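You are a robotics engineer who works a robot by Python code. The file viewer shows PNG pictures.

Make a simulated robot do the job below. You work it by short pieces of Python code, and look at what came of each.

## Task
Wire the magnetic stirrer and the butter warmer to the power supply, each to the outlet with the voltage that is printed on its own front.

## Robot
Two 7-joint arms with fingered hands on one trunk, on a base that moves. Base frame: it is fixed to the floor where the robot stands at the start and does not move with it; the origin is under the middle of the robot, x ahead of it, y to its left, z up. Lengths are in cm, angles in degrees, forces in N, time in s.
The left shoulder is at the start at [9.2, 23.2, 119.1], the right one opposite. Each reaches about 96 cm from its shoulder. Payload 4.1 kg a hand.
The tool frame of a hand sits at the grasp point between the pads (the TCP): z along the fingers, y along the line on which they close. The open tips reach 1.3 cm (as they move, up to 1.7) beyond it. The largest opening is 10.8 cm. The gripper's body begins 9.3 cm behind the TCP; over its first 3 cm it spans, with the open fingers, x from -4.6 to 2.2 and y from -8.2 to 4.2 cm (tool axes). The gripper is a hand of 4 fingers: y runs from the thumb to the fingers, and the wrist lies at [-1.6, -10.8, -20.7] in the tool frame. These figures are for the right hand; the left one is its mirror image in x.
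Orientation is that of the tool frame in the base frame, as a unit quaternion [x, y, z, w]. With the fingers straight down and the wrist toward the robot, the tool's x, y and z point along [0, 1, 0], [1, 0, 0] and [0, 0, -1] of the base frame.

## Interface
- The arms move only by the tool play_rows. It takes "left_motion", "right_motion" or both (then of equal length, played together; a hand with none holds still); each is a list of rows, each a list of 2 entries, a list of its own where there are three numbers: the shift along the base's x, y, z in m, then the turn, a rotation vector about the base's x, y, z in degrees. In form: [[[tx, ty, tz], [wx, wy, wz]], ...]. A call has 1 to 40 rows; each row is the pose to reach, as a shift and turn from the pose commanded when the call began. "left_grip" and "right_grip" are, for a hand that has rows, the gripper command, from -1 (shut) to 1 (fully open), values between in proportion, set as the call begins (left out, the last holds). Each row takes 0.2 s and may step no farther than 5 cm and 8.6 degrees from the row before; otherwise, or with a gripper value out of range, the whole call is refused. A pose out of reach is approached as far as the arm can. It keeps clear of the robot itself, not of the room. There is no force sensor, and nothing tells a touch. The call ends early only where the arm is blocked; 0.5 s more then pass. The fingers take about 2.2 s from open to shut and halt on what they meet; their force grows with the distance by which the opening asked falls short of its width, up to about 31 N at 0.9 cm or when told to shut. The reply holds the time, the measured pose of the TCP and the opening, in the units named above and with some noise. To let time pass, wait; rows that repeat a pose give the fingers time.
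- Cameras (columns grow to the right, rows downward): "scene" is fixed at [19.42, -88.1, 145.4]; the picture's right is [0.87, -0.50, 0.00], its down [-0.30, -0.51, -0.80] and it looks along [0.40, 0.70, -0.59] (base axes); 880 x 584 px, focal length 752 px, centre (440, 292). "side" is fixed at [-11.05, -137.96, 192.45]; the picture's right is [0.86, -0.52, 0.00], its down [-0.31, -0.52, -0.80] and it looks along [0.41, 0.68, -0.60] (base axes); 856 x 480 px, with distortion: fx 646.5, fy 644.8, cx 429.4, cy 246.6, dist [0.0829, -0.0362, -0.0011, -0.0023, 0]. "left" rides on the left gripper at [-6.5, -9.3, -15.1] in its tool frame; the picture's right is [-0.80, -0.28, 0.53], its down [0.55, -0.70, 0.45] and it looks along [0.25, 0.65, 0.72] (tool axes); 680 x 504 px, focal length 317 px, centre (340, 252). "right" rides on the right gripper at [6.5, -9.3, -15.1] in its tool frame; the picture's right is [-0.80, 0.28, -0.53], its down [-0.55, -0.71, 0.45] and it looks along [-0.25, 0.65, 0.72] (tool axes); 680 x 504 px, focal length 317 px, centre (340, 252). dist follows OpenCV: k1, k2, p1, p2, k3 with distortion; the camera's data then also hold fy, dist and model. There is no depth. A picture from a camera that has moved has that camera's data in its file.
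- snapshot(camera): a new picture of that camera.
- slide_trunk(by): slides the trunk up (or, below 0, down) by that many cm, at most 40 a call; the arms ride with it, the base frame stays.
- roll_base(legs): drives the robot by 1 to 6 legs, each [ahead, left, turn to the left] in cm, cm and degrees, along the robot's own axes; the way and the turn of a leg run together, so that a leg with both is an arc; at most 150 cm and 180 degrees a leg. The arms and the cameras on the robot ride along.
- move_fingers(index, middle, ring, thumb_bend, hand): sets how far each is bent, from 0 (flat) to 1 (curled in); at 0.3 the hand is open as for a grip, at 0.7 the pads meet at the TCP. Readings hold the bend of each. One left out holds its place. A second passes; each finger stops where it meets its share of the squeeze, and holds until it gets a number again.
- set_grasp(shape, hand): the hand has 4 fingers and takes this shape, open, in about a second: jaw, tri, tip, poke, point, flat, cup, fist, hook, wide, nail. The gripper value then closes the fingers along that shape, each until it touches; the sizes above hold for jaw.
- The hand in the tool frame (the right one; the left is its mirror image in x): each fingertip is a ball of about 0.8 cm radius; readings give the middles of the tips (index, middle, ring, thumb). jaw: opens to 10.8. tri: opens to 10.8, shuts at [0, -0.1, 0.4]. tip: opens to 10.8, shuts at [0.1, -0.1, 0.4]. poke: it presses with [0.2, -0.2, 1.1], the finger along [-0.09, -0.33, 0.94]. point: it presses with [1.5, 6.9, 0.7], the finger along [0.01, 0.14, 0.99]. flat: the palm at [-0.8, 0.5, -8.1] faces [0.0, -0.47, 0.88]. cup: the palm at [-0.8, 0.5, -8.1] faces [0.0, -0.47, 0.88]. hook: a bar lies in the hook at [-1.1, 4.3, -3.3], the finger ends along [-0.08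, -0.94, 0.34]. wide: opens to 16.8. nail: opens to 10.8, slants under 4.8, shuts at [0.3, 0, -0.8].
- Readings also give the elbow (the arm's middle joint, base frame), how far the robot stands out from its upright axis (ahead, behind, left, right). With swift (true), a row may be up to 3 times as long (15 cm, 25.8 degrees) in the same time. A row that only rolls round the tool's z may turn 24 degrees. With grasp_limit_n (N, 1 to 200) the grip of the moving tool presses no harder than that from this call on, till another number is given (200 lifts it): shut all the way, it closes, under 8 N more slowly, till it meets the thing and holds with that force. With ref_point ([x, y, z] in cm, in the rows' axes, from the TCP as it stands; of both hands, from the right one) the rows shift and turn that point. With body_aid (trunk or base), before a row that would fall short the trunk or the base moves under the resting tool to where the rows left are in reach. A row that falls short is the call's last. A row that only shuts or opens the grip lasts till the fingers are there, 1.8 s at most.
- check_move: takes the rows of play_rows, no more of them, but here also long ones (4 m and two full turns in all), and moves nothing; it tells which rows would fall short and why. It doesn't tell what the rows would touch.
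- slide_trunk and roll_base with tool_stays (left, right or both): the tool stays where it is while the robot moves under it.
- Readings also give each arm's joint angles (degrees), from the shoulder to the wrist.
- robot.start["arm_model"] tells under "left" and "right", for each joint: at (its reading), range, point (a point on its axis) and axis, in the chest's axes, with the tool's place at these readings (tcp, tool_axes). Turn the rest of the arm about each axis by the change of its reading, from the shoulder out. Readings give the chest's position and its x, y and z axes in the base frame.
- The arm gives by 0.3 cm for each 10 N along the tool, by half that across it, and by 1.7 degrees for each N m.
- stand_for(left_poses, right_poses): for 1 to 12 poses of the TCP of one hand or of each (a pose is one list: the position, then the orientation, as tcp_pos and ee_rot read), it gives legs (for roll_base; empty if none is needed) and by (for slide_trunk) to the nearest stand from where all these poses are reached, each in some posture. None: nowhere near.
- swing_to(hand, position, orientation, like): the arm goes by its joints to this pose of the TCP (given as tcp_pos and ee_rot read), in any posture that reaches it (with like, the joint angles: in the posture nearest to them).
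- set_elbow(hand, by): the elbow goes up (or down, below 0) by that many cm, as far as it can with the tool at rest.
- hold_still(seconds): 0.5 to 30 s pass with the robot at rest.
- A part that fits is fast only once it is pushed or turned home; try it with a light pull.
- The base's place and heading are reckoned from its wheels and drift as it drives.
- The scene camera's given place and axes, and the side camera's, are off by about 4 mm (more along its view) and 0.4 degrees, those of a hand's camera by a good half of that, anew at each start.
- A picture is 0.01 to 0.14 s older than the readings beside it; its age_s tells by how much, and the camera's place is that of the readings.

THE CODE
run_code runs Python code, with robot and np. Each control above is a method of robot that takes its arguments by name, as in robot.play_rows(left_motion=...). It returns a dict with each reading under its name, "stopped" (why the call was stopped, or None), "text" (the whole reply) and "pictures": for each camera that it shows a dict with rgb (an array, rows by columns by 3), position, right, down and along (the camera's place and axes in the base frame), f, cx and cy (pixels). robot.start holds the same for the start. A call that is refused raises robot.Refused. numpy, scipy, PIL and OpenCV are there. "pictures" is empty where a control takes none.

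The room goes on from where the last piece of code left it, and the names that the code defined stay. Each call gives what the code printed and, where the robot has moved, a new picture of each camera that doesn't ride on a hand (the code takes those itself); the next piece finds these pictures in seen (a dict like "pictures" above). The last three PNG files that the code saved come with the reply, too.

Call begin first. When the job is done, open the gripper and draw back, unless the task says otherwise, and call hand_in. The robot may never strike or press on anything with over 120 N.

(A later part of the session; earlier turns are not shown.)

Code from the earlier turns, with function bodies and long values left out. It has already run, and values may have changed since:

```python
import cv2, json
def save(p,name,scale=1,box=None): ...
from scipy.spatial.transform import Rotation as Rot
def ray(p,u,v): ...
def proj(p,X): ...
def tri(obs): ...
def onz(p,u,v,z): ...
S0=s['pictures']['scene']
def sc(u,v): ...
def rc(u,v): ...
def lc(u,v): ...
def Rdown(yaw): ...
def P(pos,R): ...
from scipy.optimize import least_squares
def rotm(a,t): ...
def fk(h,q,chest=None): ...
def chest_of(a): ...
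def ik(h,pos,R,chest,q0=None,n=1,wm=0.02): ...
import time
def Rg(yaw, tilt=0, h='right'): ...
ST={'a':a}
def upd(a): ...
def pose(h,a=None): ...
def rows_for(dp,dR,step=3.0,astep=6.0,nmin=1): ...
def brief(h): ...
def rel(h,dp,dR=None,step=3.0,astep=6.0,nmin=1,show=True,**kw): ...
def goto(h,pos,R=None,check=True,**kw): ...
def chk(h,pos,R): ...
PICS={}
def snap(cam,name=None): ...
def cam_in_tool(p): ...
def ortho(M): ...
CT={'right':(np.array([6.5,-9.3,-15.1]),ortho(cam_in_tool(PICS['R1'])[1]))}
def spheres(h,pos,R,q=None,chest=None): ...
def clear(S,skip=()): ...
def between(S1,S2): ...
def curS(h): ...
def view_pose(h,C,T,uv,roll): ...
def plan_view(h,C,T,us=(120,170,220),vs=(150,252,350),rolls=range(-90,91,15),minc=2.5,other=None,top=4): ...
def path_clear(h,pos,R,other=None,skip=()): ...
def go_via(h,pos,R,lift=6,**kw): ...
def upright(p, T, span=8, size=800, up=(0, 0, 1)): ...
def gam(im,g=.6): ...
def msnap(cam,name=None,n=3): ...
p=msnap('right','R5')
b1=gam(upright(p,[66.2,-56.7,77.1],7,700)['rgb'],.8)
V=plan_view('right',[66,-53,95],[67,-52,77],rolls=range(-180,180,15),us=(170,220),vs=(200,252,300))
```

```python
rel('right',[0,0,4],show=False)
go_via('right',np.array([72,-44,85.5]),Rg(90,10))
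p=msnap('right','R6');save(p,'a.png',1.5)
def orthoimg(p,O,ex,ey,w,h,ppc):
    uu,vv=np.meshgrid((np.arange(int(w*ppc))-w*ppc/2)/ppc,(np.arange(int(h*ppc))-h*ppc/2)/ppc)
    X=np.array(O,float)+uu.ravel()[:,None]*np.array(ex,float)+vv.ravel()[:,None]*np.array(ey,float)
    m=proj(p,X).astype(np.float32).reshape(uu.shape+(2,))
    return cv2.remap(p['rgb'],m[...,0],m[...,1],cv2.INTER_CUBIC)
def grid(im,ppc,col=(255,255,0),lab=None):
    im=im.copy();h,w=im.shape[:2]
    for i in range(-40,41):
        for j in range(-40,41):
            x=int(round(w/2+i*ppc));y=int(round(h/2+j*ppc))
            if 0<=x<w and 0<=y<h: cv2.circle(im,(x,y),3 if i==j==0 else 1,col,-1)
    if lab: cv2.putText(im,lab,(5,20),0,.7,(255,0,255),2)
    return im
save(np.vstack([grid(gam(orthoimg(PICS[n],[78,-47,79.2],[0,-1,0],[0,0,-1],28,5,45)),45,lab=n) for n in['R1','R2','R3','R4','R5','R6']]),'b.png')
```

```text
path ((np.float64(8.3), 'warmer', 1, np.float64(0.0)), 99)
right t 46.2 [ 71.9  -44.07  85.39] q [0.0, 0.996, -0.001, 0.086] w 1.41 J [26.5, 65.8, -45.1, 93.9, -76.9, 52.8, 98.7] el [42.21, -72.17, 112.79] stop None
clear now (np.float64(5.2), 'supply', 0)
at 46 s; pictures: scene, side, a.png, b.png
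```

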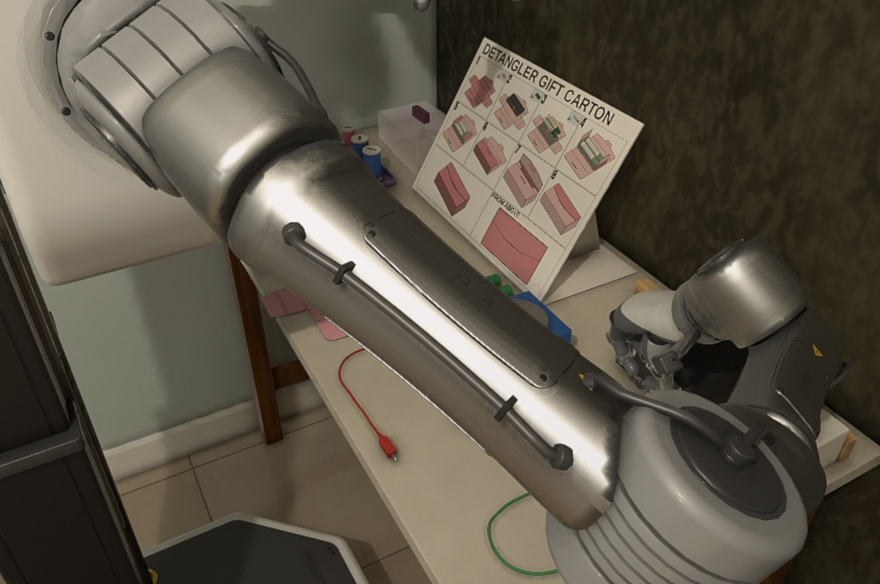

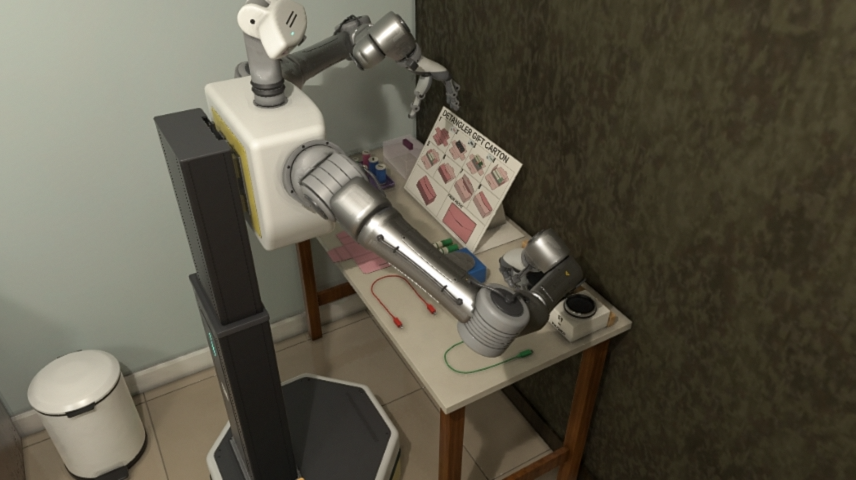

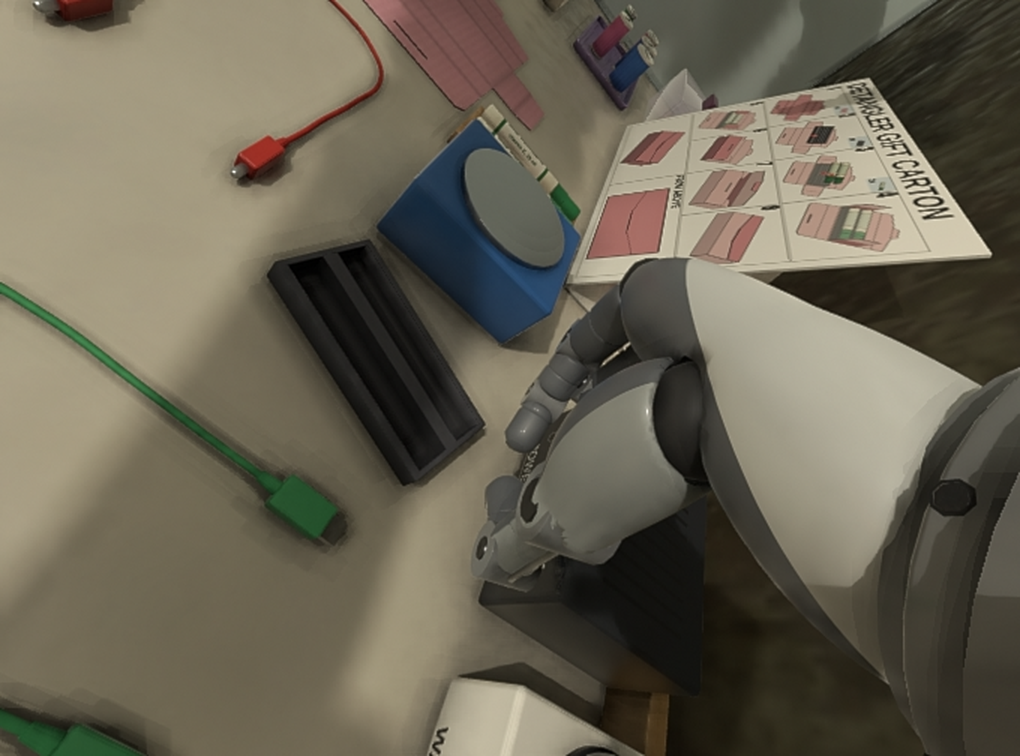

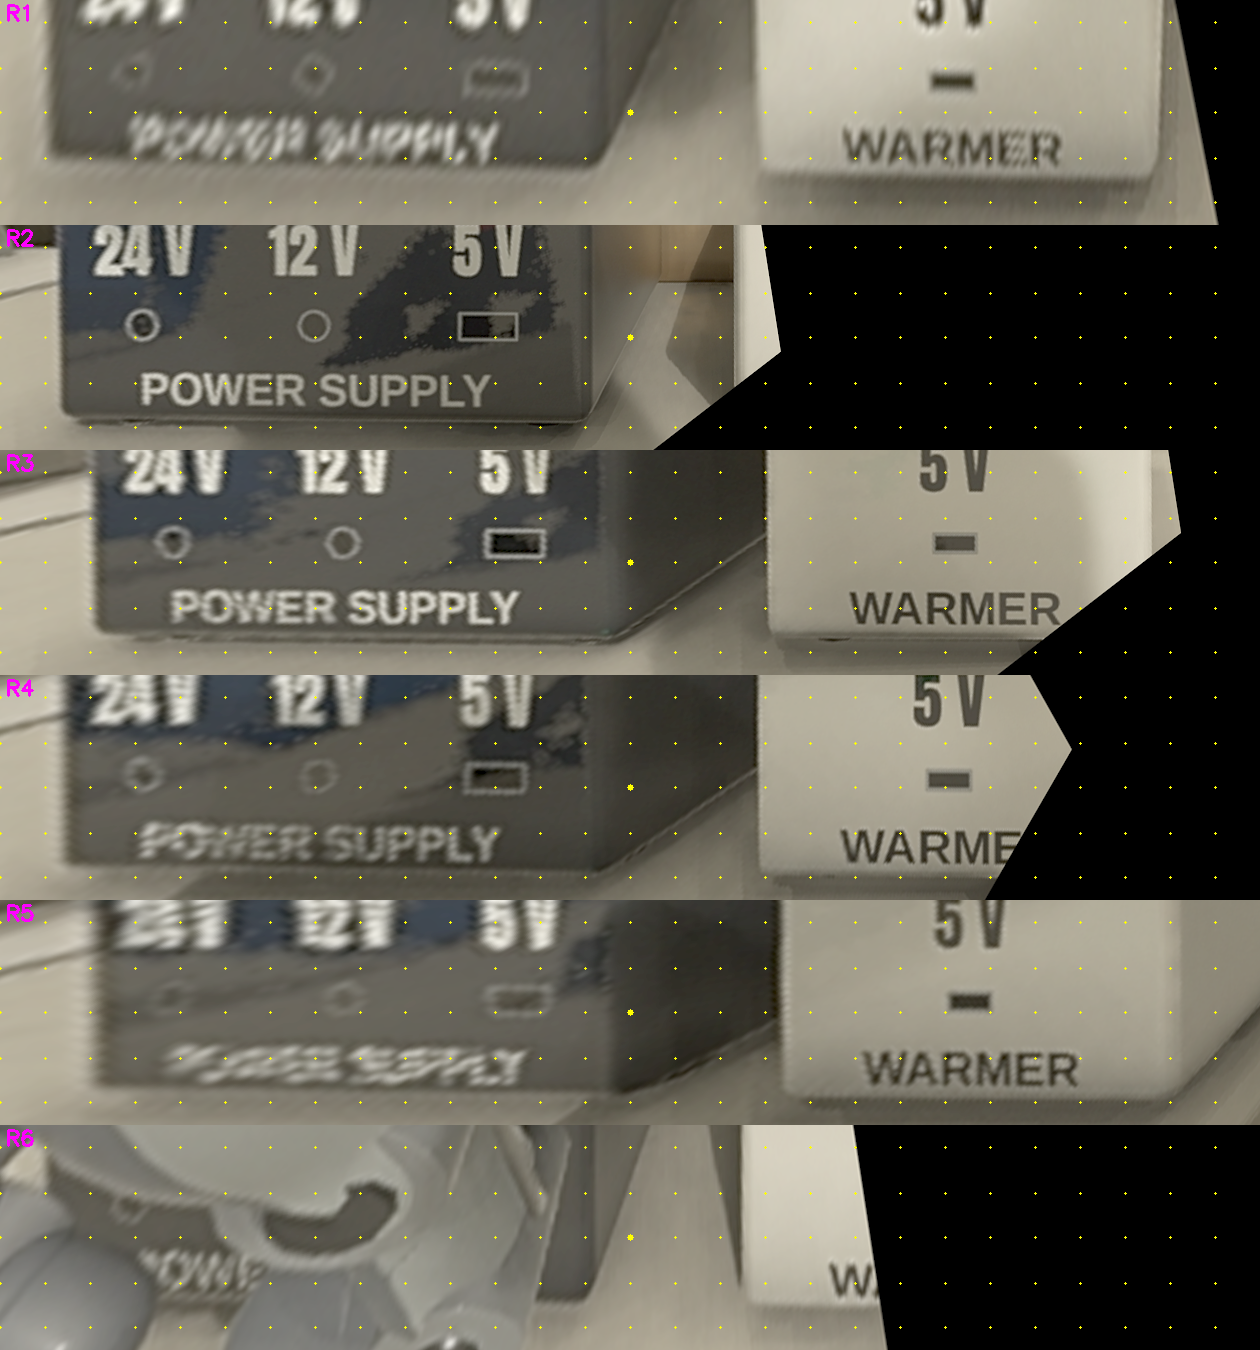

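```python
for n in PICS: PICS[n].setdefault('cam','right')
def fax(F):
    c,s_=np.cos(np.radians(F['yaw'])),np.sin(np.radians(F['yaw']))
    return np.array([c,s_,0]),np.array([s_,-c,0]),np.array([0,0,-1.])   # inward normal, right, down
def fpt(F,u,v,d=0):
    n,ex,ey=fax(F);return F['O']+u*ex+v*ey+d*n
PP=50
def fimg(p,F,ppc=PP): 
    n,ex,ey=fax(F);return orthoimg(p,F['O'],ex,ey,F['w'],8,ppc)
def feat(im,F):
    g=im.astype(np.float32)
    g=g.min(2) if F['sg']>0 else g.mean(2)
    g=cv2.GaussianBlur(g,(0,0),2.0)
    return g
FACE={'sup':dict(O=np.array([78,-39.97,79.47]),yaw=0.,w=14,sg=1,patch=[(-3.8,-1.65,2.7,1.7),(0,-1.65,2.5,1.7),(3.85,-1.65,2.1,1.7),(-2.1,1.42,4,1.0),(2,1.42,4.2,1.0),(3.86,0,1.8,1.0),(0,0,1.1,1.1)]),
      'war':dict(O=np.array([78,-54.21,79.63]),yaw=0.,w=10,sg=-1,patch=[(0,-1.7,2.1,1.6),(0,0,1.6,.9),(-1.4,1.45,2.4,1.0),(1.3,1.45,2.4,1.0)])}
FACE['sup']['T']=fimg(PICS['R2'],FACE['sup']);FACE['war']['T']=fimg(PICS['R3'],FACE['war'])
def match(p,F,sr=1.0,thr=.6):
    I=feat(fimg(p,F),F);T=feat(F['T'],F);H,W=I.shape;out=[]
    for k,(u,v,w,h) in enumerate(F['patch']):
        x0=int(round(W/2+(u-w/2)*PP));y0=int(round(H/2+(v-h/2)*PP));ww=int(w*PP);hh=int(h*PP);s_=int(sr*PP)
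        t=T[y0:y0+hh,x0:x0+ww];xa=max(0,x0-s_);ya=max(0,y0-s_)
        c=cv2.matchTemplate(I[ya:y0+hh+s_,xa:x0+ww+s_],t,cv2.TM_CCOEFF_NORMED);c=np.nan_to_num(c)
        j,i=np.unravel_index(c.argmax(),c.shape)
        if c[j,i]<thr or i in(0,c.shape[1]-1) or j in(0,c.shape[0]-1): continue
        di=.5*(c[j,i-1]-c[j,i+1])/(c[j,i-1]-2*c[j,i]+c[j,i+1]);dj=.5*(c[j-1,i]-c[j+1,i])/(c[j-1,i]-2*c[j,i]+c[j+1,i])
        du=(xa+i+di-x0)/PP;dv=(ya+j+dj-y0)/PP
        px=proj(p,fpt(F,u+du,v+dv))
        if not(8<px[0]<p['rgb'].shape[1]-8 and 8<px[1]<p['rgb'].shape[0]-8): continue
        out.append((k,px,round(float(c[j,i]),2),round(du,2),round(dv,2)))
    return out
OBS={}
for n in['R1','R2','R3','R4','R5']:
    for f in FACE:
        OBS[n,f]=match(PICS[n],FACE[f],1.1);print(n,f,[(o[0],)+o[2:] for o in OBS[n,f]])
save(np.hstack([grid(gam(FACE[f]['T']),PP) for f in FACE]),'a.png')
```

```text
R1 sup [(0, 0.89, np.float64(-0.18), np.float64(-0.76)), (1, 0.89, np.float64(-0.01), np.float64(-0.67)), (2, 0.92, np.float64(0.15), np.float64(-0.6)), (3, 0.64, np.float64(-0.1), np.float64(-0.58)), (4, 0.67, np.float64(0.09), np.float64(-0.53)), (5, 0.67, np.float64(0.18), np.float64(-0.52)), (6, 0.7, np.float64(-0.0), np.float64(-0.59))]
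R1 war [(0, 0.95, np.float64(-0.05), np.float64(-0.35)), (1, 0.97, np.float64(-0.04), np.float64(-0.26)), (2, 0.86, np.float64(-0.12), np.float64(-0.24)), (3, 0.81, np.float64(-0.02), np.float64(-0.22))]
R2 sup [(0, 1.0, np.float64(0.0), np.float64(-0.0)), (1, 1.0, np.float64(0.0), np.float64(0.0)), (2, 1.0, np.float64(-0.0), np.float64(0.0)), (3, 1.0, np.float64(0.0), np.float64(0.0)), (4, 1.0, np.float64(0.0), np.float64(0.0)), (5, 1.0, np.float64(-0.0), np.float64(-0.0)), (6, 1.0, np.float64(0.0), np.float64(0.0))]
R2 war []
R3 sup [(0, 0.96, np.float64(0.69), np.float64(-0.18)), (1, 0.98, np.float64(0.65), np.float64(-0.18)), (2, 0.96, np.float64(0.61), np.float64(-0.17)), (3, 0.92, np.float64(0.68), np.float64(-0.17)), (4, 0.95, np.float64(0.64), np.float64(-0.18)), (5, 0.89, np.float64(0.6), np.float64(-0.18)), (6, 0.96, np.float64(0.64), np.float64(-0.18))]
R3 war [(0, 1.0, np.float64(0.0), np.float64(0.0)), (1, 1.0, np.float64(0.0), np.float64(-0.0)), (2, 1.0, np.float64(-0.0), np.float64(-0.0)), (3, 1.0, np.float64(0.0), np.float64(-0.0))]
R4 sup [(0, 0.91, np.float64(0.05), np.float64(-0.1)), (1, 0.92, np.float64(0.12), np.float64(-0.07)), (2, 0.93, np.float64(0.19), np.float64(-0.04)), (3, 0.8, np.float64(0.07), np.float64(0.03)), (4, 0.86, np.float64(0.17), np.float64(0.06)), (5, 0.76, np.float64(0.17), np.float64(0.03)), (6, 0.85, np.float64(0.1), np.float64(0.01))]
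R4 war [(0, 0.98, np.float64(-0.12), np.float64(0.2)), (1, 0.99, np.float64(-0.12), np.float64(0.26)), (2, 0.96, np.float64(-0.17), np.float64(0.3))]
R5 sup [(0, 0.83, np.float64(0.68), np.float64(-0.14)), (1, 0.88, np.float64(0.69), np.float64(-0.11)), (2, 0.91, np.float64(0.72), np.float64(-0.08)), (3, 0.64, np.float64(0.69), np.float64(-0.03)), (4, 0.76, np.float64(0.74), np.float64(0.0)), (5, 0.64, np.float64(0.7), np.float64(-0.02)), (6, 0.69, np.float64(0.67), np.float64(-0.04))]
R5 war [(0, 0.98, np.float64(0.35), np.float64(0.12)), (1, 0.99, np.float64(0.34), np.float64(0.19)), (2, 0.94, np.float64(0.33), np.float64(0.23)), (3, 0.89, np.float64(0.38), np.float64(0.24))]
at 46 s; pictures: a.png
```

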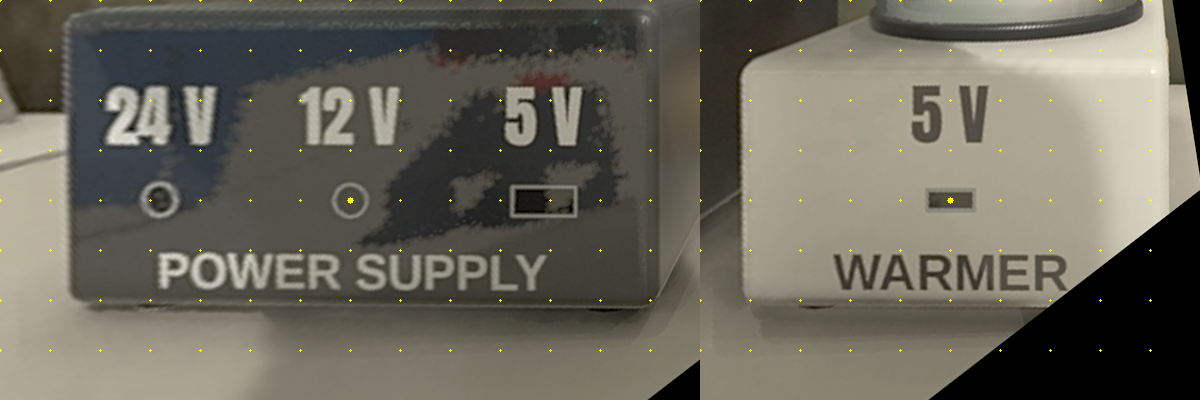

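```python
def camR(p): return ortho(np.array([p['right'],p['down'],p['along']]).T)
def withpose(p,C,Rc):
    q=dict(p);q['position']=C;q['right'],q['down'],q['along']=Rc[:,0],Rc[:,1],Rc[:,2];return q
MOUNT={'right':np.zeros(6),'left':np.zeros(6),'scene':np.zeros(6)}
def base_pose(p):
    Rc=camR(p);C=np.array(p['position'],float)
    if 'tcp' in p:
        t,R=p['tcp'];h=p['cam'];C=(C+t+R.as_matrix()@CT[h][0])/2
    return C,Rc
def corr(p,m=None,e=np.zeros(6)):
    m=MOUNT[p['cam']] if m is None else m
    C,Rc=base_pose(p)
    C=C+Rc@m[:3]+e[:3];Rc=Rot.from_rotvec(e[3:],degrees=True).as_matrix()@Rc@Rot.from_rotvec(m[3:],degrees=True).as_matrix()
    q=withpose(p,C,Rc);q.pop('tcp',None);q['raw']=p;return q
ERR={}
def BA(names,faces,extra={},verbose=True):
    cams=sorted({PICS[n]['cam'] for n in names});idx={};x0=[]
    def add(k,v): idx[k]=slice(len(x0),len(x0)+len(v));x0.extend(v)
    for c in cams: add(('m',c),MOUNT[c])
    for n in names: add(('e',n),ERR.get(n,np.zeros(6)))
    for f in faces:
        add(('O',f),FACE[f]['O']);add(('yaw',f),[FACE[f]['yaw']]);add(('uv',f),np.array(FACE[f]['patch'])[:,:2].ravel())
    for k,ob in extra.items(): add(('X',k),tri([(PICS[n],u,v) for n,u,v in ob])[0])
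    def res(x,detail=False):
        r=[];info=[]
        for c in cams:
            m=x[idx['m',c]];s_=(.15,.15) if c!='scene' else (.6,.3)
            r+=list(m[:3]/s_[0])+list(m[3:]/s_[1])
        Q={}
        for n in names:
            e=x[idx['e',n]];sc_=1 if PICS[n]['cam']!='scene' else .01
            r+=list(e[:3]/(.1*sc_))+list(e[3:]/(.08*sc_));Q[n]=corr(PICS[n],x[idx['m',PICS[n]['cam']]],e)
        for f in faces:
            F=dict(O=x[idx['O',f]],yaw=x[idx['yaw',f]][0]);uv=x[idx['uv',f]].reshape(-1,2);uv0=np.array(FACE[f]['patch'])[:,:2]
            for k in range(len(uv)):
                r+=list((uv[k]-uv0[k])/(.001 if not uv0[k].any() else 1.))
            for n in names:
                for o in OBS.get((n,f),[]):
                    d=proj(Q[n],fpt(F,*uv[o[0]]))-o[1];r+=list(d/(.15 if o[2]>.85 else .35));info.append((n,f,np.abs(d).max()))
        for k,ob in extra.items():
            for n,u,v in ob:
                d=proj(Q[n],x[idx['X',k]])-[u,v];r+=list(d/.6);info.append((n,k,np.abs(d).max()))
        return info if detail else np.array(r)
    s_=least_squares(res,np.array(x0,float),loss='soft_l1',f_scale=2);x=s_.x
    sd=np.sqrt(np.diag(np.linalg.pinv(s_.jac.T@s_.jac)))
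    for c in cams: MOUNT[c]=x[idx['m',c]];print('mount',c,MOUNT[c],'+-',sd[idx['m',c]])
    for n in names:
        ERR[n]=x[idx['e',n]]
        if verbose: print(n,ERR[n],'maxres',round(max([i[2] for i in res(x,True) if i[0]==n]+[0]),2))
    for f in faces:
        FACE[f]['O']=x[idx['O',f]];FACE[f]['yaw']=x[idx['yaw',f]][0];FACE[f]['uv']=x[idx['uv',f]].reshape(-1,2)
        print(f,FACE[f]['O'],'+-',sd[idx['O',f]],'yaw',round(FACE[f]['yaw'],2),'+-',sd[idx['yaw',f]],FACE[f]['uv'].round(2).tolist())
    return {k:x[idx['X',k]] for k in extra}
def cp(n): return corr(PICS[n],e=ERR.get(n,np.zeros(6)))
names=['R1','R2','R3','R4','R5']
S0['cam']='scene';PICS['S0']=S0
for it in range(2):
    BA(names,['sup','war'])
    FACE['sup']['T']=fimg(cp('R2'),FACE['sup']);FACE['war']['T']=fimg(cp('R3'),FACE['war'])
    for n in names:
        for f in FACE: OBS[n,f]=match(cp(n),FACE[f],.5)
save(np.hstack([grid(gam(FACE[f]['T']),PP) for f in FACE]),'a.png')
save(np.vstack([np.hstack([grid(gam(orthoimg(cp(n),T,[0,-1,0],[-1,0,0],6,6,50)),50,lab=n) for n in['R1','R4','R5','R6']]) for T in([67.1,-47,77.6],[66.2,-56.5,77.5])]),'b.png')
```

```text
mount right [-0.025  0.081 -0.4    0.017 -0.015  0.099] +- [0.119 0.128 0.164 0.112 0.117 0.11 ]
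R1 [ 0.004  0.058 -0.019  0.028  0.002 -0.024] maxres 0.22
R2 [-0.107  0.019 -0.06  -0.017  0.008  0.02 ] maxres 0.06
R3 [-0.09  -0.005  0.02   0.047  0.02  -0.037] maxres 0.09
R4 [ 0.139 -0.078  0.052 -0.087 -0.025  0.037] maxres 0.17
R5 [ 0.061  0.003  0.006  0.042 -0.002 -0.014] maxres 0.13
sup [ 78.763 -39.375  78.987] +- [0.111 0.174 0.173] yaw -1.3 +- [0.186] [[-4.26, -1.78], [0.01, -1.8], [4.26, -1.83], [-2.35, 1.58], [2.22, 1.53], [4.27, -0.04], [-0.0, 0.0]]
war [ 78.541 -54.264  79.039] +- [0.108 0.143 0.168] yaw -1.1 +- [0.479] [[0.0, -1.83], [0.0, -0.0], [-1.52, 1.57], [1.4, 1.54]]
mount right [-0.023  0.074 -0.404  0.012 -0.011  0.127] +- [0.119 0.127 0.164 0.111 0.117 0.112]
R1 [ 0.005  0.062 -0.019  0.023  0.007 -0.024] maxres 0.3
R2 [-0.1    0.019 -0.064 -0.013  0.008  0.023] maxres 0.04
R3 [-0.088 -0.005  0.013  0.047  0.014 -0.033] maxres 0.09
R4 [ 0.13  -0.077  0.059 -0.084 -0.024  0.027] maxres 0.14
R5 [ 0.058 -0.002  0.01   0.042  0.001 -0.009] maxres 0.16
sup [ 78.749 -39.375  78.989] +- [0.111 0.174 0.173] yaw -1.26 +- [0.201] [[-3.79, -1.65], [0.0, -1.65], [3.85, -1.65], [-2.09, 1.42], [2.0, 1.42], [3.86, 0.0], [-0.0, -0.0]]
war [ 78.538 -54.258  79.028] +- [0.108 0.142 0.168] yaw -0.87 +- [0.48] [[-0.0, -1.7], [0.0, 0.0], [-1.4, 1.45], [1.3, 1.45]]
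at 46 s; pictures: a.png, b.png
```

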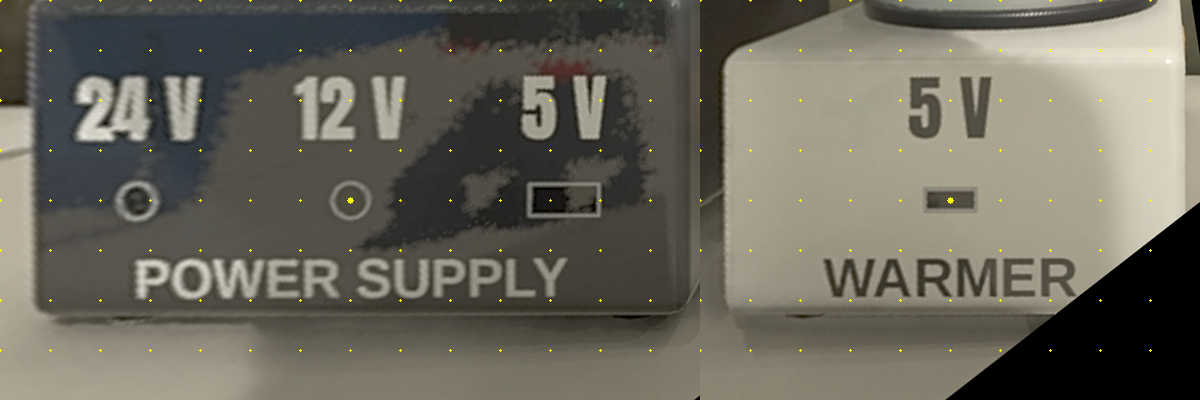

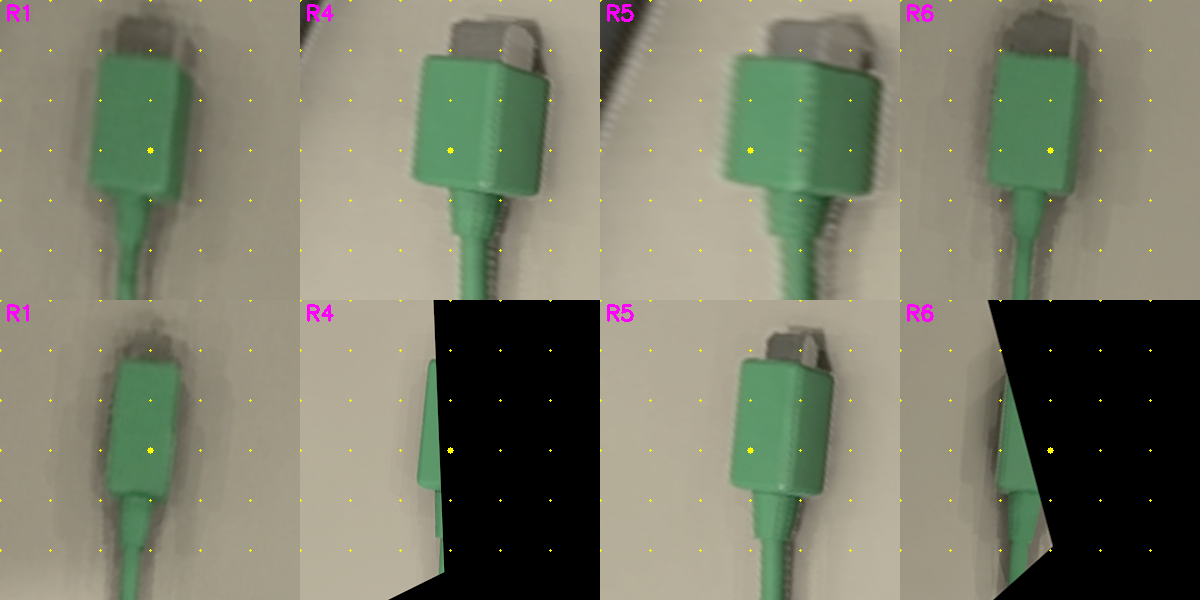

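```python
def ren_patch(F,sc_):
    F['patch']=[tuple(np.array(p)*sc_) for p in F['patch']]
ren_patch(FACE['sup'],4.27/3.86);ren_patch(FACE['war'],1.08)
for n in names:
    for f in FACE: OBS[n,f]=match(cp(n),FACE[f],.5)
brief('left')
RS=curS('right')
def plan_view2(h,C,T,us=(140,200,260),vs=(150,252,350),rolls=range(-90,91,15),minc=2.5,other=None,top=5,q0=None,Rref=None,nmax=30):
    cand=[];ch=chest_of(ST['a']);q0=ST['a'][h+'_joint angles'] if q0 is None else q0;Rref=Rref or pose(h)[1]
    for u in us:
        for v in vs:
            for ro in rolls:
                uv=(u if h=='right' else 680-u,v)
                pos,R=view_pose(h,C,T,uv,ro);S=spheres(h,pos,R);c=clear(S)
                if c[0]<minc: continue
                if other is not None and between(S,other)[0]<minc: continue
                cand.append(((R*Rref.inv()).magnitude()*57.3,uv,ro,pos,R))
    cand.sort(key=lambda x:x[0]);out=[]
    for ang,uv,ro,pos,R in cand[:nmax]:
        o=ik(h,pos,R,ch,q0=q0)
        if not o or o[0][0]<8: continue
        S=spheres(h,pos,R,o[0][1]);c=clear(S);b=between(S,other)[0] if other is not None else 99
        if c[0]<minc-.5 or b<minc-.5: continue
        print(len(out),'ang',round(ang),uv,ro,'pos',pos.round(1),'clear',float(c[0]),c[1:],b,'margin',round(o[0][0]),o[0][1].round(),'el',o[0][2].round())
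        out.append((pos,R,o[0][1]))
        if len(out)>=top: break
    if not out: print('none of',len(cand))
    return out
qL=[36,65,-69,100,-59,30,77]
VL=plan_view2('left',[52,-32,88],[72,-44,86],other=RS,q0=qL)
VL2=plan_view2('left',[68,-24,90],[72,-44,86],other=RS,q0=qL,rolls=range(-120,121,15))
VL3=plan_view2('left',[48,-23,87],[61,-25,79],other=RS,q0=qL,rolls=range(-120,121,15))
```

```text
left t 46.2 [ 69.05  -8.7  120.36] q [0.707, 0.707, 0.0, -0.001] w 10.79 J [79.9, 46.1, -48.7, 144.2, 70.6, -115.4, 103.2] el [63.8, 24.9, 129.09] stop None
0 ang 98 (540, 150) 15 pos [ 68.4 -34.   97.2] clear 3.1 ('misc', 19) 2.5 margin 24 [ 23.   1. -77.  87. -84. -62.  33.] el [43.  5. 91.]
1 ang 124 (540, 150) 45 pos [ 65.4 -39.3  99.1] clear 5.7 ('misc', 19) 2.5 margin 21 [ 27.  -2. -82.  83. -85. -58.   8.] el [44.  3. 92.]
2 ang 134 (540, 350) 30 pos [ 63.  -46.1  93.9] clear 5.0 ('misc', 19) 3.0 margin 24 [ 32.   1. -85.  88. -59. -37.  -1.] el [48.  4. 94.]
3 ang 138 (540, 150) 60 pos [ 63.7 -42.1  98.9] clear 6.6 ('table', 25) 2.8 margin 19 [ 27.  -4. -84.  80. -86. -55.  -4.] el [44.  2. 93.]
4 ang 148 (540, 252) 60 pos [ 62.7 -46.1  94.7] clear 6.8 ('table', 19) 3.4 margin 17 [ 18.  -6. -77.  81. -76. -34. -26.] el [39.  1. 91.]
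0 ang 157 (540, 150) 105 pos [ 60.8 -41.   93.9] clear 3.8 ('stirrer', 15) 5.3 margin 37 [  71.   14. -110.   82. -117.  -36.   34.] el [ 65.   7. 113.]
1 ang 158 (540, 350) 75 pos [ 61.6 -41.6  87.5] clear 2.7 ('stirrer', 11) 3.8 margin 39 [ 44.  16. -77.  84. -81.  27. -13.] el [ 56.  12. 100.]
2 ang 160 (480, 150) 105 pos [ 63.  -41.7  94.2] clear 3.3 ('stirrer', 15) 3.2 margin 38 [  65.   15. -104.   81. -112.  -33.   24.] el [ 63.   8. 110.]
3 ang 171 (540, 150) 90 pos [ 62.9 -41.1  96.3] clear 5.0 ('stirrer', 18) 3.3 margin 39 [  70.   16. -106.   83. -115.  -37.   45.] el [ 65.   8. 113.]
0 ang 64 (540, 150) 0 pos [ 65.7 -16.4  86.7] clear 4.0 ('stirrer', 0) 13.7 margin 26 [ -0.   3. -64. 101. -70. -72.  20.] el [28.  7. 88.]
1 ang 76 (480, 150) 15 pos [ 66.3 -18.5  86.2] clear 2.8 ('stirrer', 0) 11.3 margin 24 [  3.   1. -65.  99. -63. -75.   2.] el [31.  6. 88.]
2 ang 78 (540, 150) 15 pos [ 66.4 -19.   88.5] clear 4.9 ('stirrer', 1) 10.8 margin 25 [  3.   2. -67.  99. -70. -71.   8.] el [31.  7. 88.]
3 ang 91 (480, 150) 30 pos [ 66.8 -21.   87.6] clear 3.9 ('stirrer', 0) 8.6 margin 21 [  2.  -2. -65.  96. -66. -70. -12.] el [30.  4. 89.]
4 ang 93 (540, 150) 30 pos [ 66.7 -22.   89.7] clear 5.2 ('misc', 19) 8.6 margin 25 [  6.   2. -70.  97. -69. -70.  -4.] el [33.  7. 89.]
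at 46 s; pictures: none, as the robot has not moved
```

```python
goto('right',[70,-54,95],Rg(90,10))
pos,R,q=VL3[0]
print(path_clear('left',np.array([68,-16,105]),R,curS('right')))
chk('left',[68,-16,105],R)
```

```text
right t 48.4 [ 69.82 -53.87  94.97] q [-0.004, 0.996, 0.0, 0.089] w 1.41 J [20.6, 80.8, -35.3, 96.2, -61.7, 60.2, 88.7] el [37.05, -76.25, 120.95] stop None
((np.float64(14.9), 'b3', 3, np.float64(1.0)), np.float64(24.1))
left hand would fall short: row 1, 2, 3, 4, 5, 6, 7, 8, 9, 10, 11 (row 1: joint 4, 6 at its end (1 is at the shoulder); short by 0.8 cm and 3.0 degrees; another posture of the arm reaches the last pose; with body_aid the robot looks for a place from which the rows are in reach)
left fingertips at the last pose, as now bent (base frame): [[72.6, -19.8, 105.9], [72.9, -18.8, 107.4], [73.0, -18.0, 109.0], [63.5, -11.7, 103.8]]
at 48 s; pictures: scene, side
```

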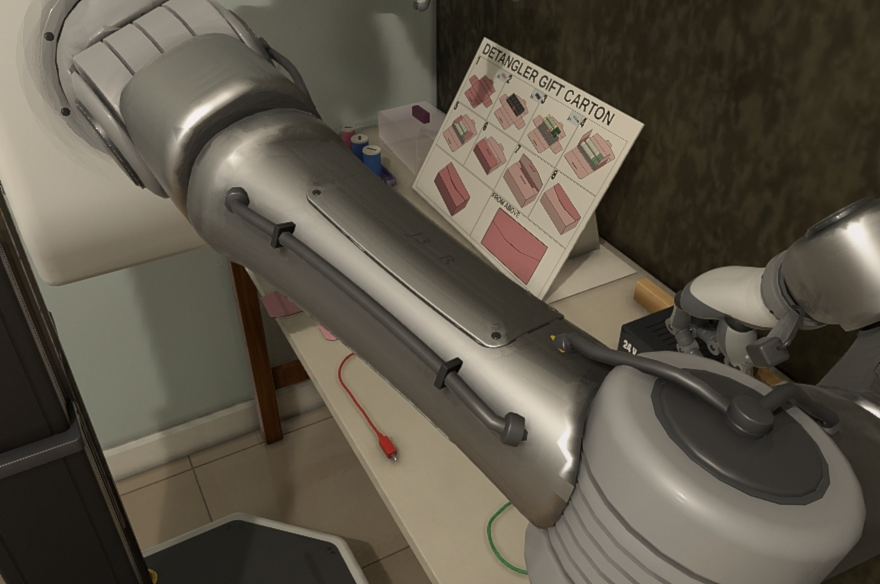

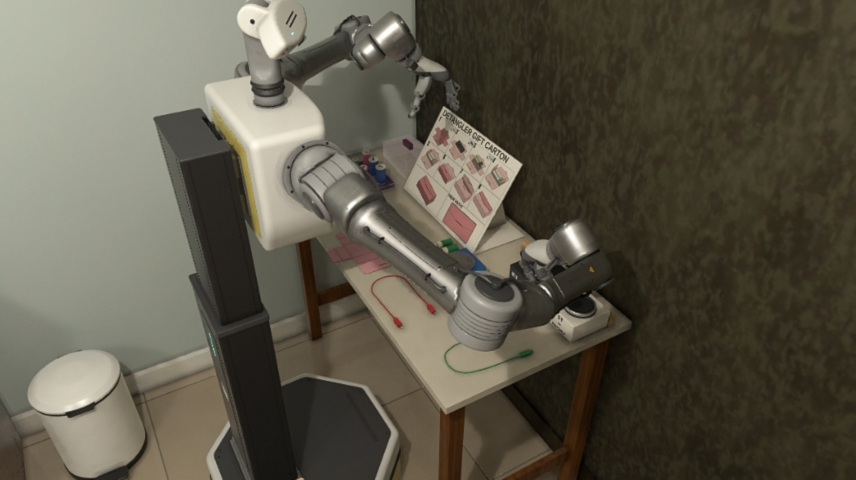

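```python
def jpath(h,q1,other=None,n=20):
    q0=np.array(ST['a'][h+'_joint angles']);ch=chest_of(ST['a']);w=(99,);b=99;T=[]
    for t in np.linspace(0,1,n):
        q=q0+(np.array(q1)-q0)*t;p,Rt,_,_=fk(h,q,ch);S=spheres(h,p,Rt,q);c=clear(S);T.append(p)
        if c[0]<w[0]: w=(float(c[0]),)+c[1:]+(round(float(t),2),)
        if other is not None: b=min(b,between(S,other)[0])
    return w,b,np.array(T)[::4].round().tolist()
ch=chest_of(ST['a']);RS=curS('right')
for tp in ([66,-18,105],[66,-20,112],[68,-16,108]):
    o=ik('left',np.array(tp),R,ch,q0=q,n=4)
    for m,qq,e in o: print(tp,round(m),qq.round(),e.round(),jpath('left',qq,RS))
```

```text
[66, -18, 105] 12 [  9. -11. -63. 118. -64. -88. -10.] [34. -2. 90.] ((1.8, 'misc', 19, 0.68), np.float64(22.1), [[69.0, -8.0, 121.0], [72.0, -14.0, 114.0], [74.0, -18.0, 108.0], [73.0, -20.0, 104.0], [70.0, -19.0, 103.0]])
[66, -18, 105] 12 [  9. -11. -63. 118. -64. -88. -10.] [34. -2. 90.] ((1.8, 'misc', 19, 0.68), np.float64(22.1), [[69.0, -8.0, 121.0], [72.0, -14.0, 114.0], [74.0, -18.0, 108.0], [73.0, -20.0, 104.0], [70.0, -19.0, 103.0]])
[66, -18, 105] 12 [  9. -11. -63. 118. -64. -88. -10.] [34. -2. 90.] ((1.8, 'misc', 19, 0.68), np.float64(22.1), [[69.0, -8.0, 121.0], [72.0, -14.0, 114.0], [74.0, -18.0, 108.0], [73.0, -20.0, 104.0], [70.0, -19.0, 103.0]])
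[66, -20, 112] 4 [ 137.    4. -118.  140.   58.  -98.  119.] [ 55. -11. 151.] ((19.5, 'b3', 0, 1.0), np.float64(22.7), [[69.0, -8.0, 121.0], [66.0, -16.0, 119.0], [63.0, -21.0, 117.0], [62.0, -23.0, 114.0], [63.0, -22.0, 112.0]])
[66, -20, 112] 4 [ 19. -19. -61. 118. -63. -97. -18.] [39. -7. 93.] ((6.5, 'misc', 19, 0.63), np.float64(22.0), [[69.0, -8.0, 121.0], [72.0, -15.0, 116.0], [73.0, -20.0, 111.0], [72.0, -22.0, 109.0], [70.0, -22.0, 110.0]])
[66, -20, 112] 4 [ 19. -19. -61. 118. -63. -97. -18.] [39. -7. 93.] ((6.5, 'misc', 19, 0.63), np.float64(22.0), [[69.0, -8.0, 121.0], [72.0, -15.0, 116.0], [73.0, -20.0, 111.0], [72.0, -22.0, 109.0], [70.0, -22.0, 110.0]])
[68, -16, 108] 11 [ 14. -12. -58. 121. -60. -91. -15.] [37. -2. 91.] ((3.2, 'misc', 19, 0.68), np.float64(24.1), [[69.0, -8.0, 121.0], [72.0, -14.0, 115.0], [74.0, -18.0, 111.0], [74.0, -20.0, 108.0], [71.0, -18.0, 107.0]])
[68, -16, 108] 11 [ 14. -12. -58. 121. -60. -91. -15.] [37. -2. 91.] ((3.2, 'misc', 19, 0.68), np.float64(24.1), [[69.0, -8.0, 121.0], [72.0, -14.0, 115.0], [74.0, -18.0, 111.0], [74.0, -20.0, 108.0], [71.0, -18.0, 107.0]])
[68, -16, 108] 11 [ 14. -12. -58. 121. -60. -91. -15.] [37. -2. 91.] ((3.2, 'misc', 19, 0.68), np.float64(24.1), [[69.0, -8.0, 121.0], [72.0, -14.0, 115.0], [74.0, -18.0, 111.0], [74.0, -20.0, 108.0], [71.0, -18.0, 107.0]])
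[68, -16, 108] 3 [ 129.    5. -127.  141.   48. -101.  123.] [ 59.  -9. 148.] ((15.7, 'b3', 3, 1.0), np.float64(23.9), [[69.0, -8.0, 121.0], [66.0, -15.0, 118.0], [64.0, -19.0, 114.0], [63.0, -20.0, 110.0], [65.0, -18.0, 108.0]])
at 48 s; pictures: none, as the robot has not moved
```

```python
for tp,RR in (([68,-28,102],Rg(-90,20,'left')),([68,-28,102],Rg(-70,30,'left')),([66,-30,100],Rg(-60,20,'left'))):
    o=ik('left',np.array(tp),RR,ch,q0=[40,50,-70,110,-50,0,70],n=4)
    for m,qq,e in o: print(tp,round(m),qq.round(),e.round(),jpath('left',qq,RS))
    chk('left',tp,RR)
```

```text
[68, -28, 102] 34 [ 119.   25. -112.  110. -127.   19. -133.] [ 63.   5. 147.] ((15.7, 'b2', 1, 1.0), np.float64(13.6), [[69.0, -8.0, 121.0], [76.0, -21.0, 131.0], [70.0, -32.0, 144.0], [52.0, -40.0, 140.0], [49.0, -37.0, 114.0]])
[68, -28, 102] 17 [ 63.  26. -68. 127.  43. -72.  12.] [ 64.  16. 113.] ((15.2, 'b3', 9, 0.58), np.float64(14.0), [[69.0, -8.0, 121.0], [69.0, -13.0, 116.0], [69.0, -16.0, 112.0], [69.0, -20.0, 108.0], [69.0, -25.0, 105.0]])
[68, -28, 102] 17 [ 83.  33. -90. 127.  40. -52.  32.] [ 67.  16. 126.] ((15.7, 'b2', 1, 1.0), np.float64(14.0), [[69.0, -8.0, 121.0], [69.0, -14.0, 117.0], [69.0, -18.0, 113.0], [69.0, -22.0, 109.0], [69.0, -26.0, 105.0]])
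every row is in reach
left fingertips at the last pose, as now bent (base frame): [[67.1, -34.0, 101.4], [68.9, -34.1, 102.1], [70.5, -34.1, 103.0], [68.6, -21.8, 102.1]]
[68, -28, 102] 15 [ 80.  24. -90. 129.  25. -80.  50.] [ 67.  11. 122.] ((14.8, 'b3', 3, 0.53), np.float64(13.5), [[69.0, -8.0, 121.0], [70.0, -13.0, 117.0], [70.0, -17.0, 113.0], [70.0, -22.0, 109.0], [69.0, -25.0, 105.0]])
[68, -28, 102] 15 [ 84.  25. -93. 129.  26. -78.  54.] [ 68.  11. 125.] ((15.1, 'b3', 3, 0.53), np.float64(13.5), [[69.0, -8.0, 121.0], [70.0, -13.0, 117.0], [70.0, -18.0, 113.0], [70.0, -22.0, 109.0], [69.0, -26.0, 105.0]])
[68, -28, 102] 15 [ 84.  25. -94. 129.  26. -77.  55.] [ 68.  11. 125.] ((15.1, 'b3', 3, 0.58), np.float64(13.5), [[69.0, -8.0, 121.0], [70.0, -13.0, 117.0], [70.0, -18.0, 113.0], [70.0, -22.0, 109.0], [69.0, -26.0, 105.0]])
every row is in reach
left fingertips at the last pose, as now bent (base frame): [[69.4, -33.8, 101.3], [71.0, -33.3, 102.2], [72.3, -32.9, 103.5], [66.4, -21.9, 102.3]]
[66, -30, 100] 19 [ 68.  17. -80. 125.  27. -90.  50.] [ 65.   9. 114.] ((14.1, 'b3', 3, 0.53), np.float64(11.4), [[69.0, -8.0, 121.0], [70.0, -13.0, 116.0], [70.0, -18.0, 112.0], [69.0, -22.0, 107.0], [68.0, -27.0, 103.0]])
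[66, -30, 100] 18 [ 80.  20. -90. 126.  31. -82.  63.] [ 67.   9. 122.] ((15.1, 'b3', 3, 0.47), np.float64(11.4), [[69.0, -8.0, 121.0], [69.0, -14.0, 117.0], [69.0, -19.0, 113.0], [69.0, -23.0, 108.0], [67.0, -27.0, 103.0]])
[66, -30, 100] 18 [ 86.  21. -95. 126.  32. -77.  68.] [ 68.   8. 126.] ((15.6, 'b3', 3, 0.53), np.float64(11.4), [[69.0, -8.0, 121.0], [69.0, -14.0, 117.0], [69.0, -19.0, 113.0], [69.0, -24.0, 108.0], [67.0, -28.0, 104.0]])
every row is in reach
left fingertips at the last pose, as now bent (base frame): [[68.3, -35.5, 99.4], [69.9, -34.7, 100.1], [71.2, -33.9, 101.0], [63.4, -24.2, 100.1]]
at 48 s; pictures: scene, side
```

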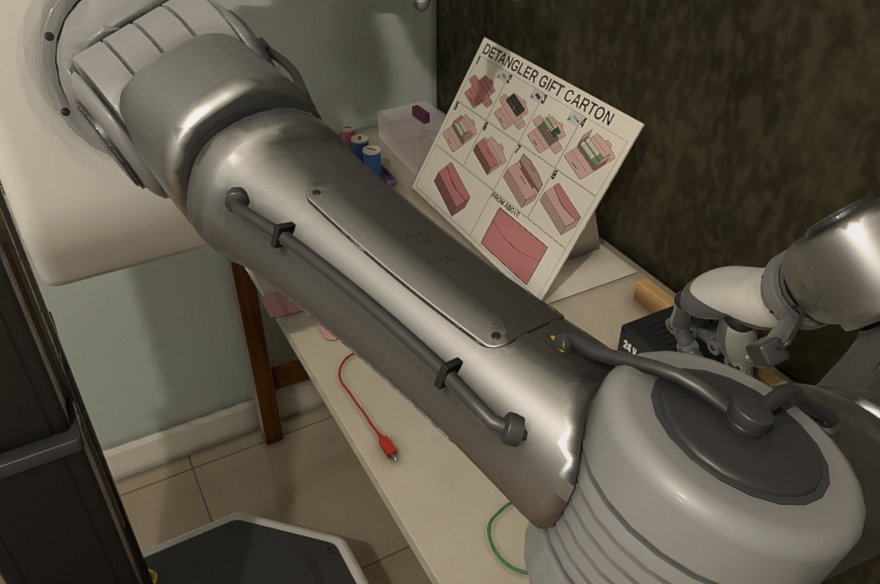

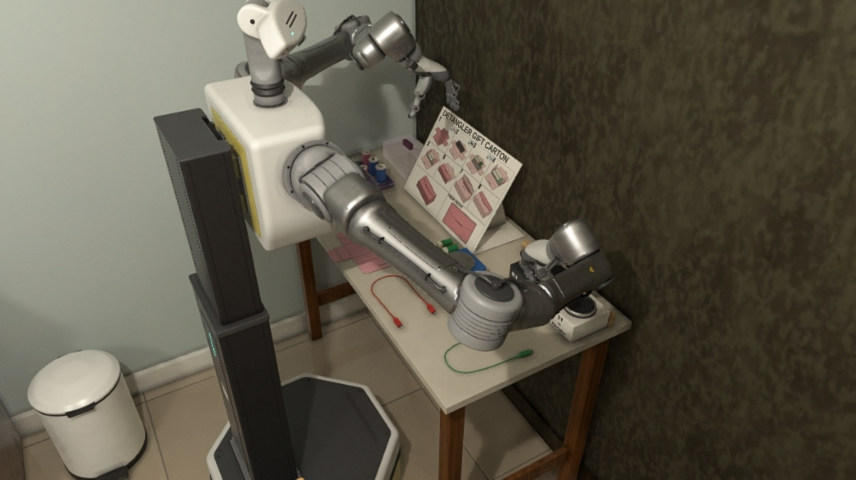

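```python
goto('left',[66,-32,98],Rg(-85,25,'left'))
upd(robot.set_grasp(shape='tip',hand='left'))
rel('left',[0,0,0],nmin=3,grip=-0.6);upd(robot.hold_still(seconds=1.5))
print(clear(curS('left')),between(curS('left'),curS('right')))
p=msnap('left','L1');save(p,'a.png',1.5)
```

```text
left t 52.7 [ 65.87 -31.77  98.05] q [0.975, 0.044, 0.216, -0.009] w 10.79 J [73.7, 22.5, -88.5, 125.3, 26.3, -67.2, 36.0] el [66.06, 11.33, 117.74] stop None
left t 56.5 [ 65.67 -31.77  98.22] q [0.975, 0.044, 0.216, -0.009] w 2.06 J [73.7, 22.5, -88.5, 125.4, 26.3, -67.4, 36.1] el [66.11, 11.35, 117.9] stop None
(np.float64(14.7), 'stirrer', 1) (np.float64(10.2), (np.int64(5), np.int64(7)))
at 58 s; pictures: scene, side, a.png
```

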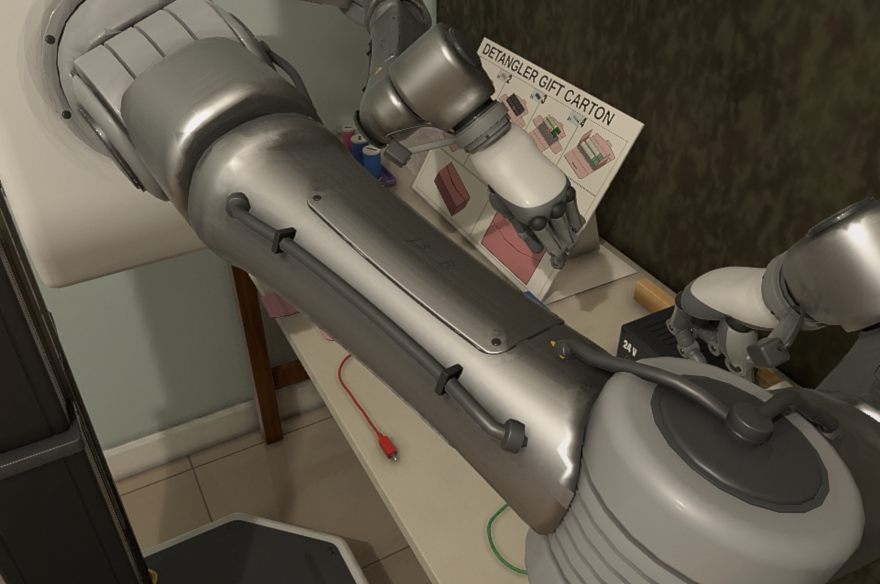

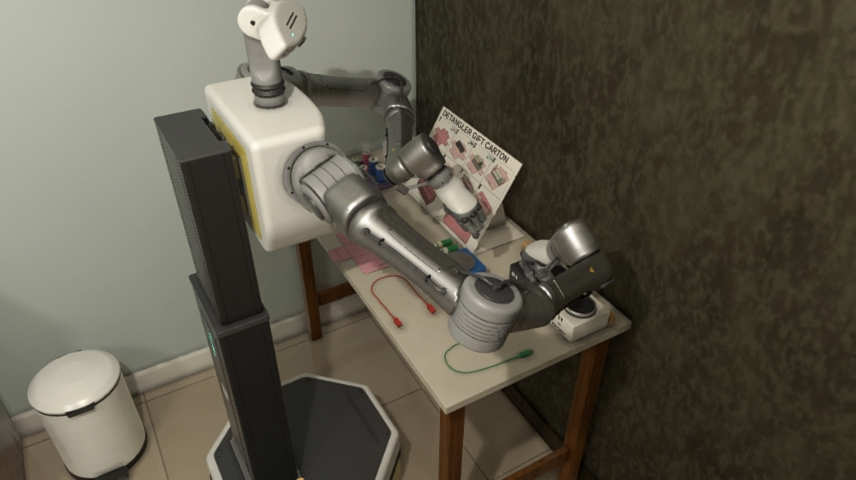

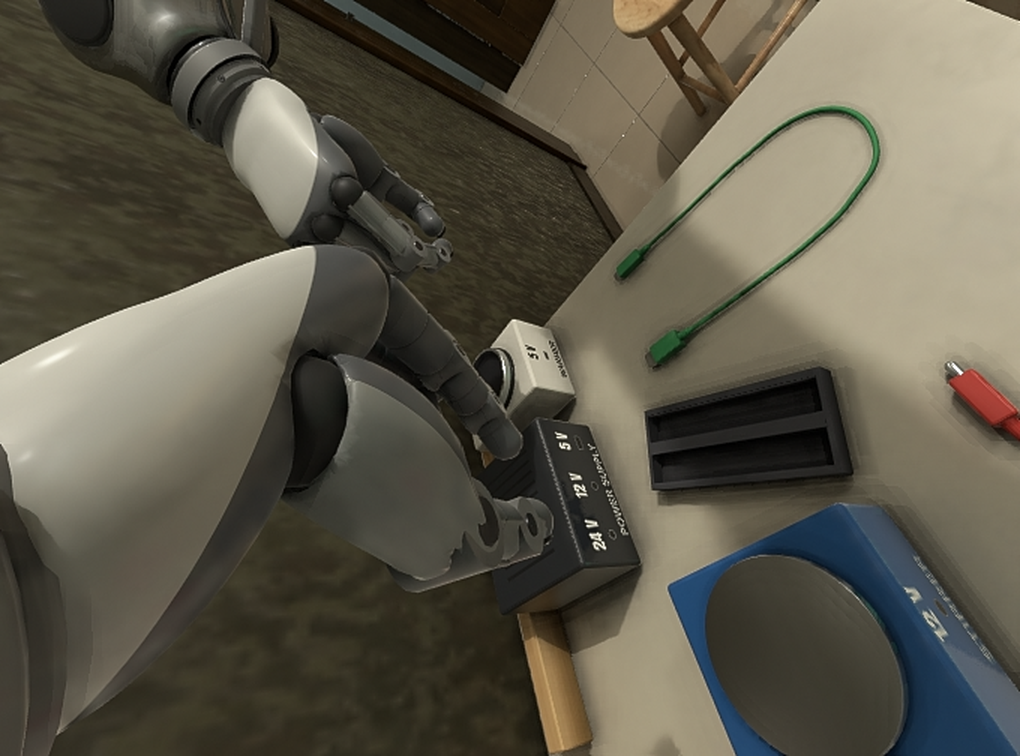

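```python
def predS(h,pos,R):
    o=ik(h,np.array(pos,float),R,chest_of(ST['a']),q0=ST['a'][h+'_joint angles'])
    return spheres(h,np.array(pos,float),R,o[0][1] if o else None)
RS=np.vstack([predS('right',[67.6,-46.7,z],Rg(85,10)) for z in(77,84)])
for C in ([52,-38,86],[50,-42,86],[56,-32,89],[48,-46,86]):
    print(C);VL=plan_view2('left',C,[67.6,-46.7,79],other=RS,rolls=range(-120,121,15),us=(120,180,240),top=3,nmax=12)
```

```text
[52, -38, 86]
none of 0
[50, -42, 86]
none of 0
[56, -32, 89]
0 ang 112 (560, 252) 90 pos [ 57.3 -50.4  85.1] clear 3.0 ('table', 7) 3.0 margin 23 [ 41.  -0. -97.  91. -10. -38. -77.] el [52.  2. 97.]
[48, -46, 86]
none of 0
at 58 s; pictures: none, as the robot has not moved
```

```python
def search_view(h,T,az,el,other,ds=(12,14,16,18,20,22,25,28,32),minc=2.0,q0=None,umin=90,verbose=True,Rref=None):
    # az: direction from target to camera, 0 = toward -x, +90 = +y side
    ch=chest_of(ST['a']);q0=ST['a'][h+'_joint angles'] if q0 is None else q0;Rref=Rref or pose(h)[1]
    dv=np.array([-np.cos(np.radians(az))*np.cos(np.radians(el)),np.sin(np.radians(az))*np.cos(np.radians(el)),np.sin(np.radians(el))])
    for d in ds:
        C=np.array(T)+d*dv;cand=[]
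        for u in (umin,140,190,240):
            for v in (90,170,252,330,410):
                for ro in range(-135,136,15):
                    uv=(u if h=='right' else 680-u,v)
                    pos,R=view_pose(h,C,T,uv,ro);S=spheres(h,pos,R);c=clear(S)[0]
                    if c<minc: continue
                    b=between(S,other)[0]
                    if b<minc: continue
                    cand.append((-min(c,b,4)*15+(R*Rref.inv()).magnitude()*57.3*.5+np.hypot(u-340,v-252)*.1,uv,ro,pos,R))
        cand.sort(key=lambda x:x[0])
        for sc_,uv,ro,pos,R in cand[:8]:
            o=ik(h,pos,R,ch,q0=q0)
            if not o or o[0][0]<10: continue
            S=spheres(h,pos,R,o[0][1]);c=clear(S);b=between(S,other)[0]
            if c[0]<minc or b<minc: continue
            if verbose: print('az',az,'el',el,'d',d,uv,ro,'ang',round((R*Rref.inv()).magnitude()*57.3),'pos',pos.round(1),'clear',float(c[0]),c[1:],b,'margin',round(o[0][0]),o[0][1].round(),'el',o[0][2].round())
            return pos,R,o[0][1]
    if verbose: print('az',az,'el',el,'none')
t0=time.time()
RS=np.vstack([predS('right',[x,-43.7,79],Rg(89,15)) for x in(75,77)])
for az,el in [(10,25),(30,25),(30,40),(50,25),(70,20),(70,35),(82,25)]:
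    search_view('left',[78,-43.7,79],az,el,RS,ds=(14,17,20,23,26,30))
print(time.time()-t0)
```

```text
az 10 el 25 d 23 (590, 170) -15 ang 71 pos [ 74.7 -32.4  89.9] clear 5.0 ('stirrer', 2) 3.0 margin 11 [ 26. -12. -70.  70. -64. -83.  51.] el [43. -4. 94.]
az 30 el 25 d 20 (590, 90) -15 ang 62 pos [ 80.5 -29.5  86.9] clear 3.1 ('stirrer', 25) 3.4 margin 21 [ 32.  -2. -71.  74. -50. -73.  53.] el [48.  2. 94.]
az 30 el 40 d 17 (590, 90) -15 ang 54 pos [ 84.4 -31.8  85.9] clear 2.1 ('supply', 1) 2.0 margin 20 [ 49.  -3. -79.  68. -20. -78.  49.] el [ 55.  -1. 101.]
az 50 el 25 d 20 (590, 170) -15 ang 45 pos [ 84.5 -35.   88.7] clear 2.3 ('stirrer', 25) 2.7 margin 32 [ 41.   9. -73.  73. -56. -38.  63.] el [54.  8. 98.]
az 70 el 20 d 23 (490, 90) 0 ang 37 pos [ 86.7 -33.3  87.4] clear 2.1 ('stirrer', 18) 2.2 margin 36 [ 42.  13. -70.  72. -47. -18.  41.] el [55. 11. 99.]
az 70 el 35 d 17 (590, 170) -15 ang 32 pos [ 88.5 -41.6  87.2] clear 2.5 ('supply', 2) 2.1 margin 24 [ 47.   1. -66.  57. -32.  -8.  36.] el [ 56.   2. 101.]
az 82 el 25 d 23 (590, 90) 90 ang 123 pos [ 69.1 -40.1  94.2] clear 2.0 ('b1', 18) 2.8 margin 33 [  79.   14. -114.   73. -123.  -45.   72.] el [ 66.   5. 118.]
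4.51341700553894
at 58 s; pictures: none, as the robot has not moved
```

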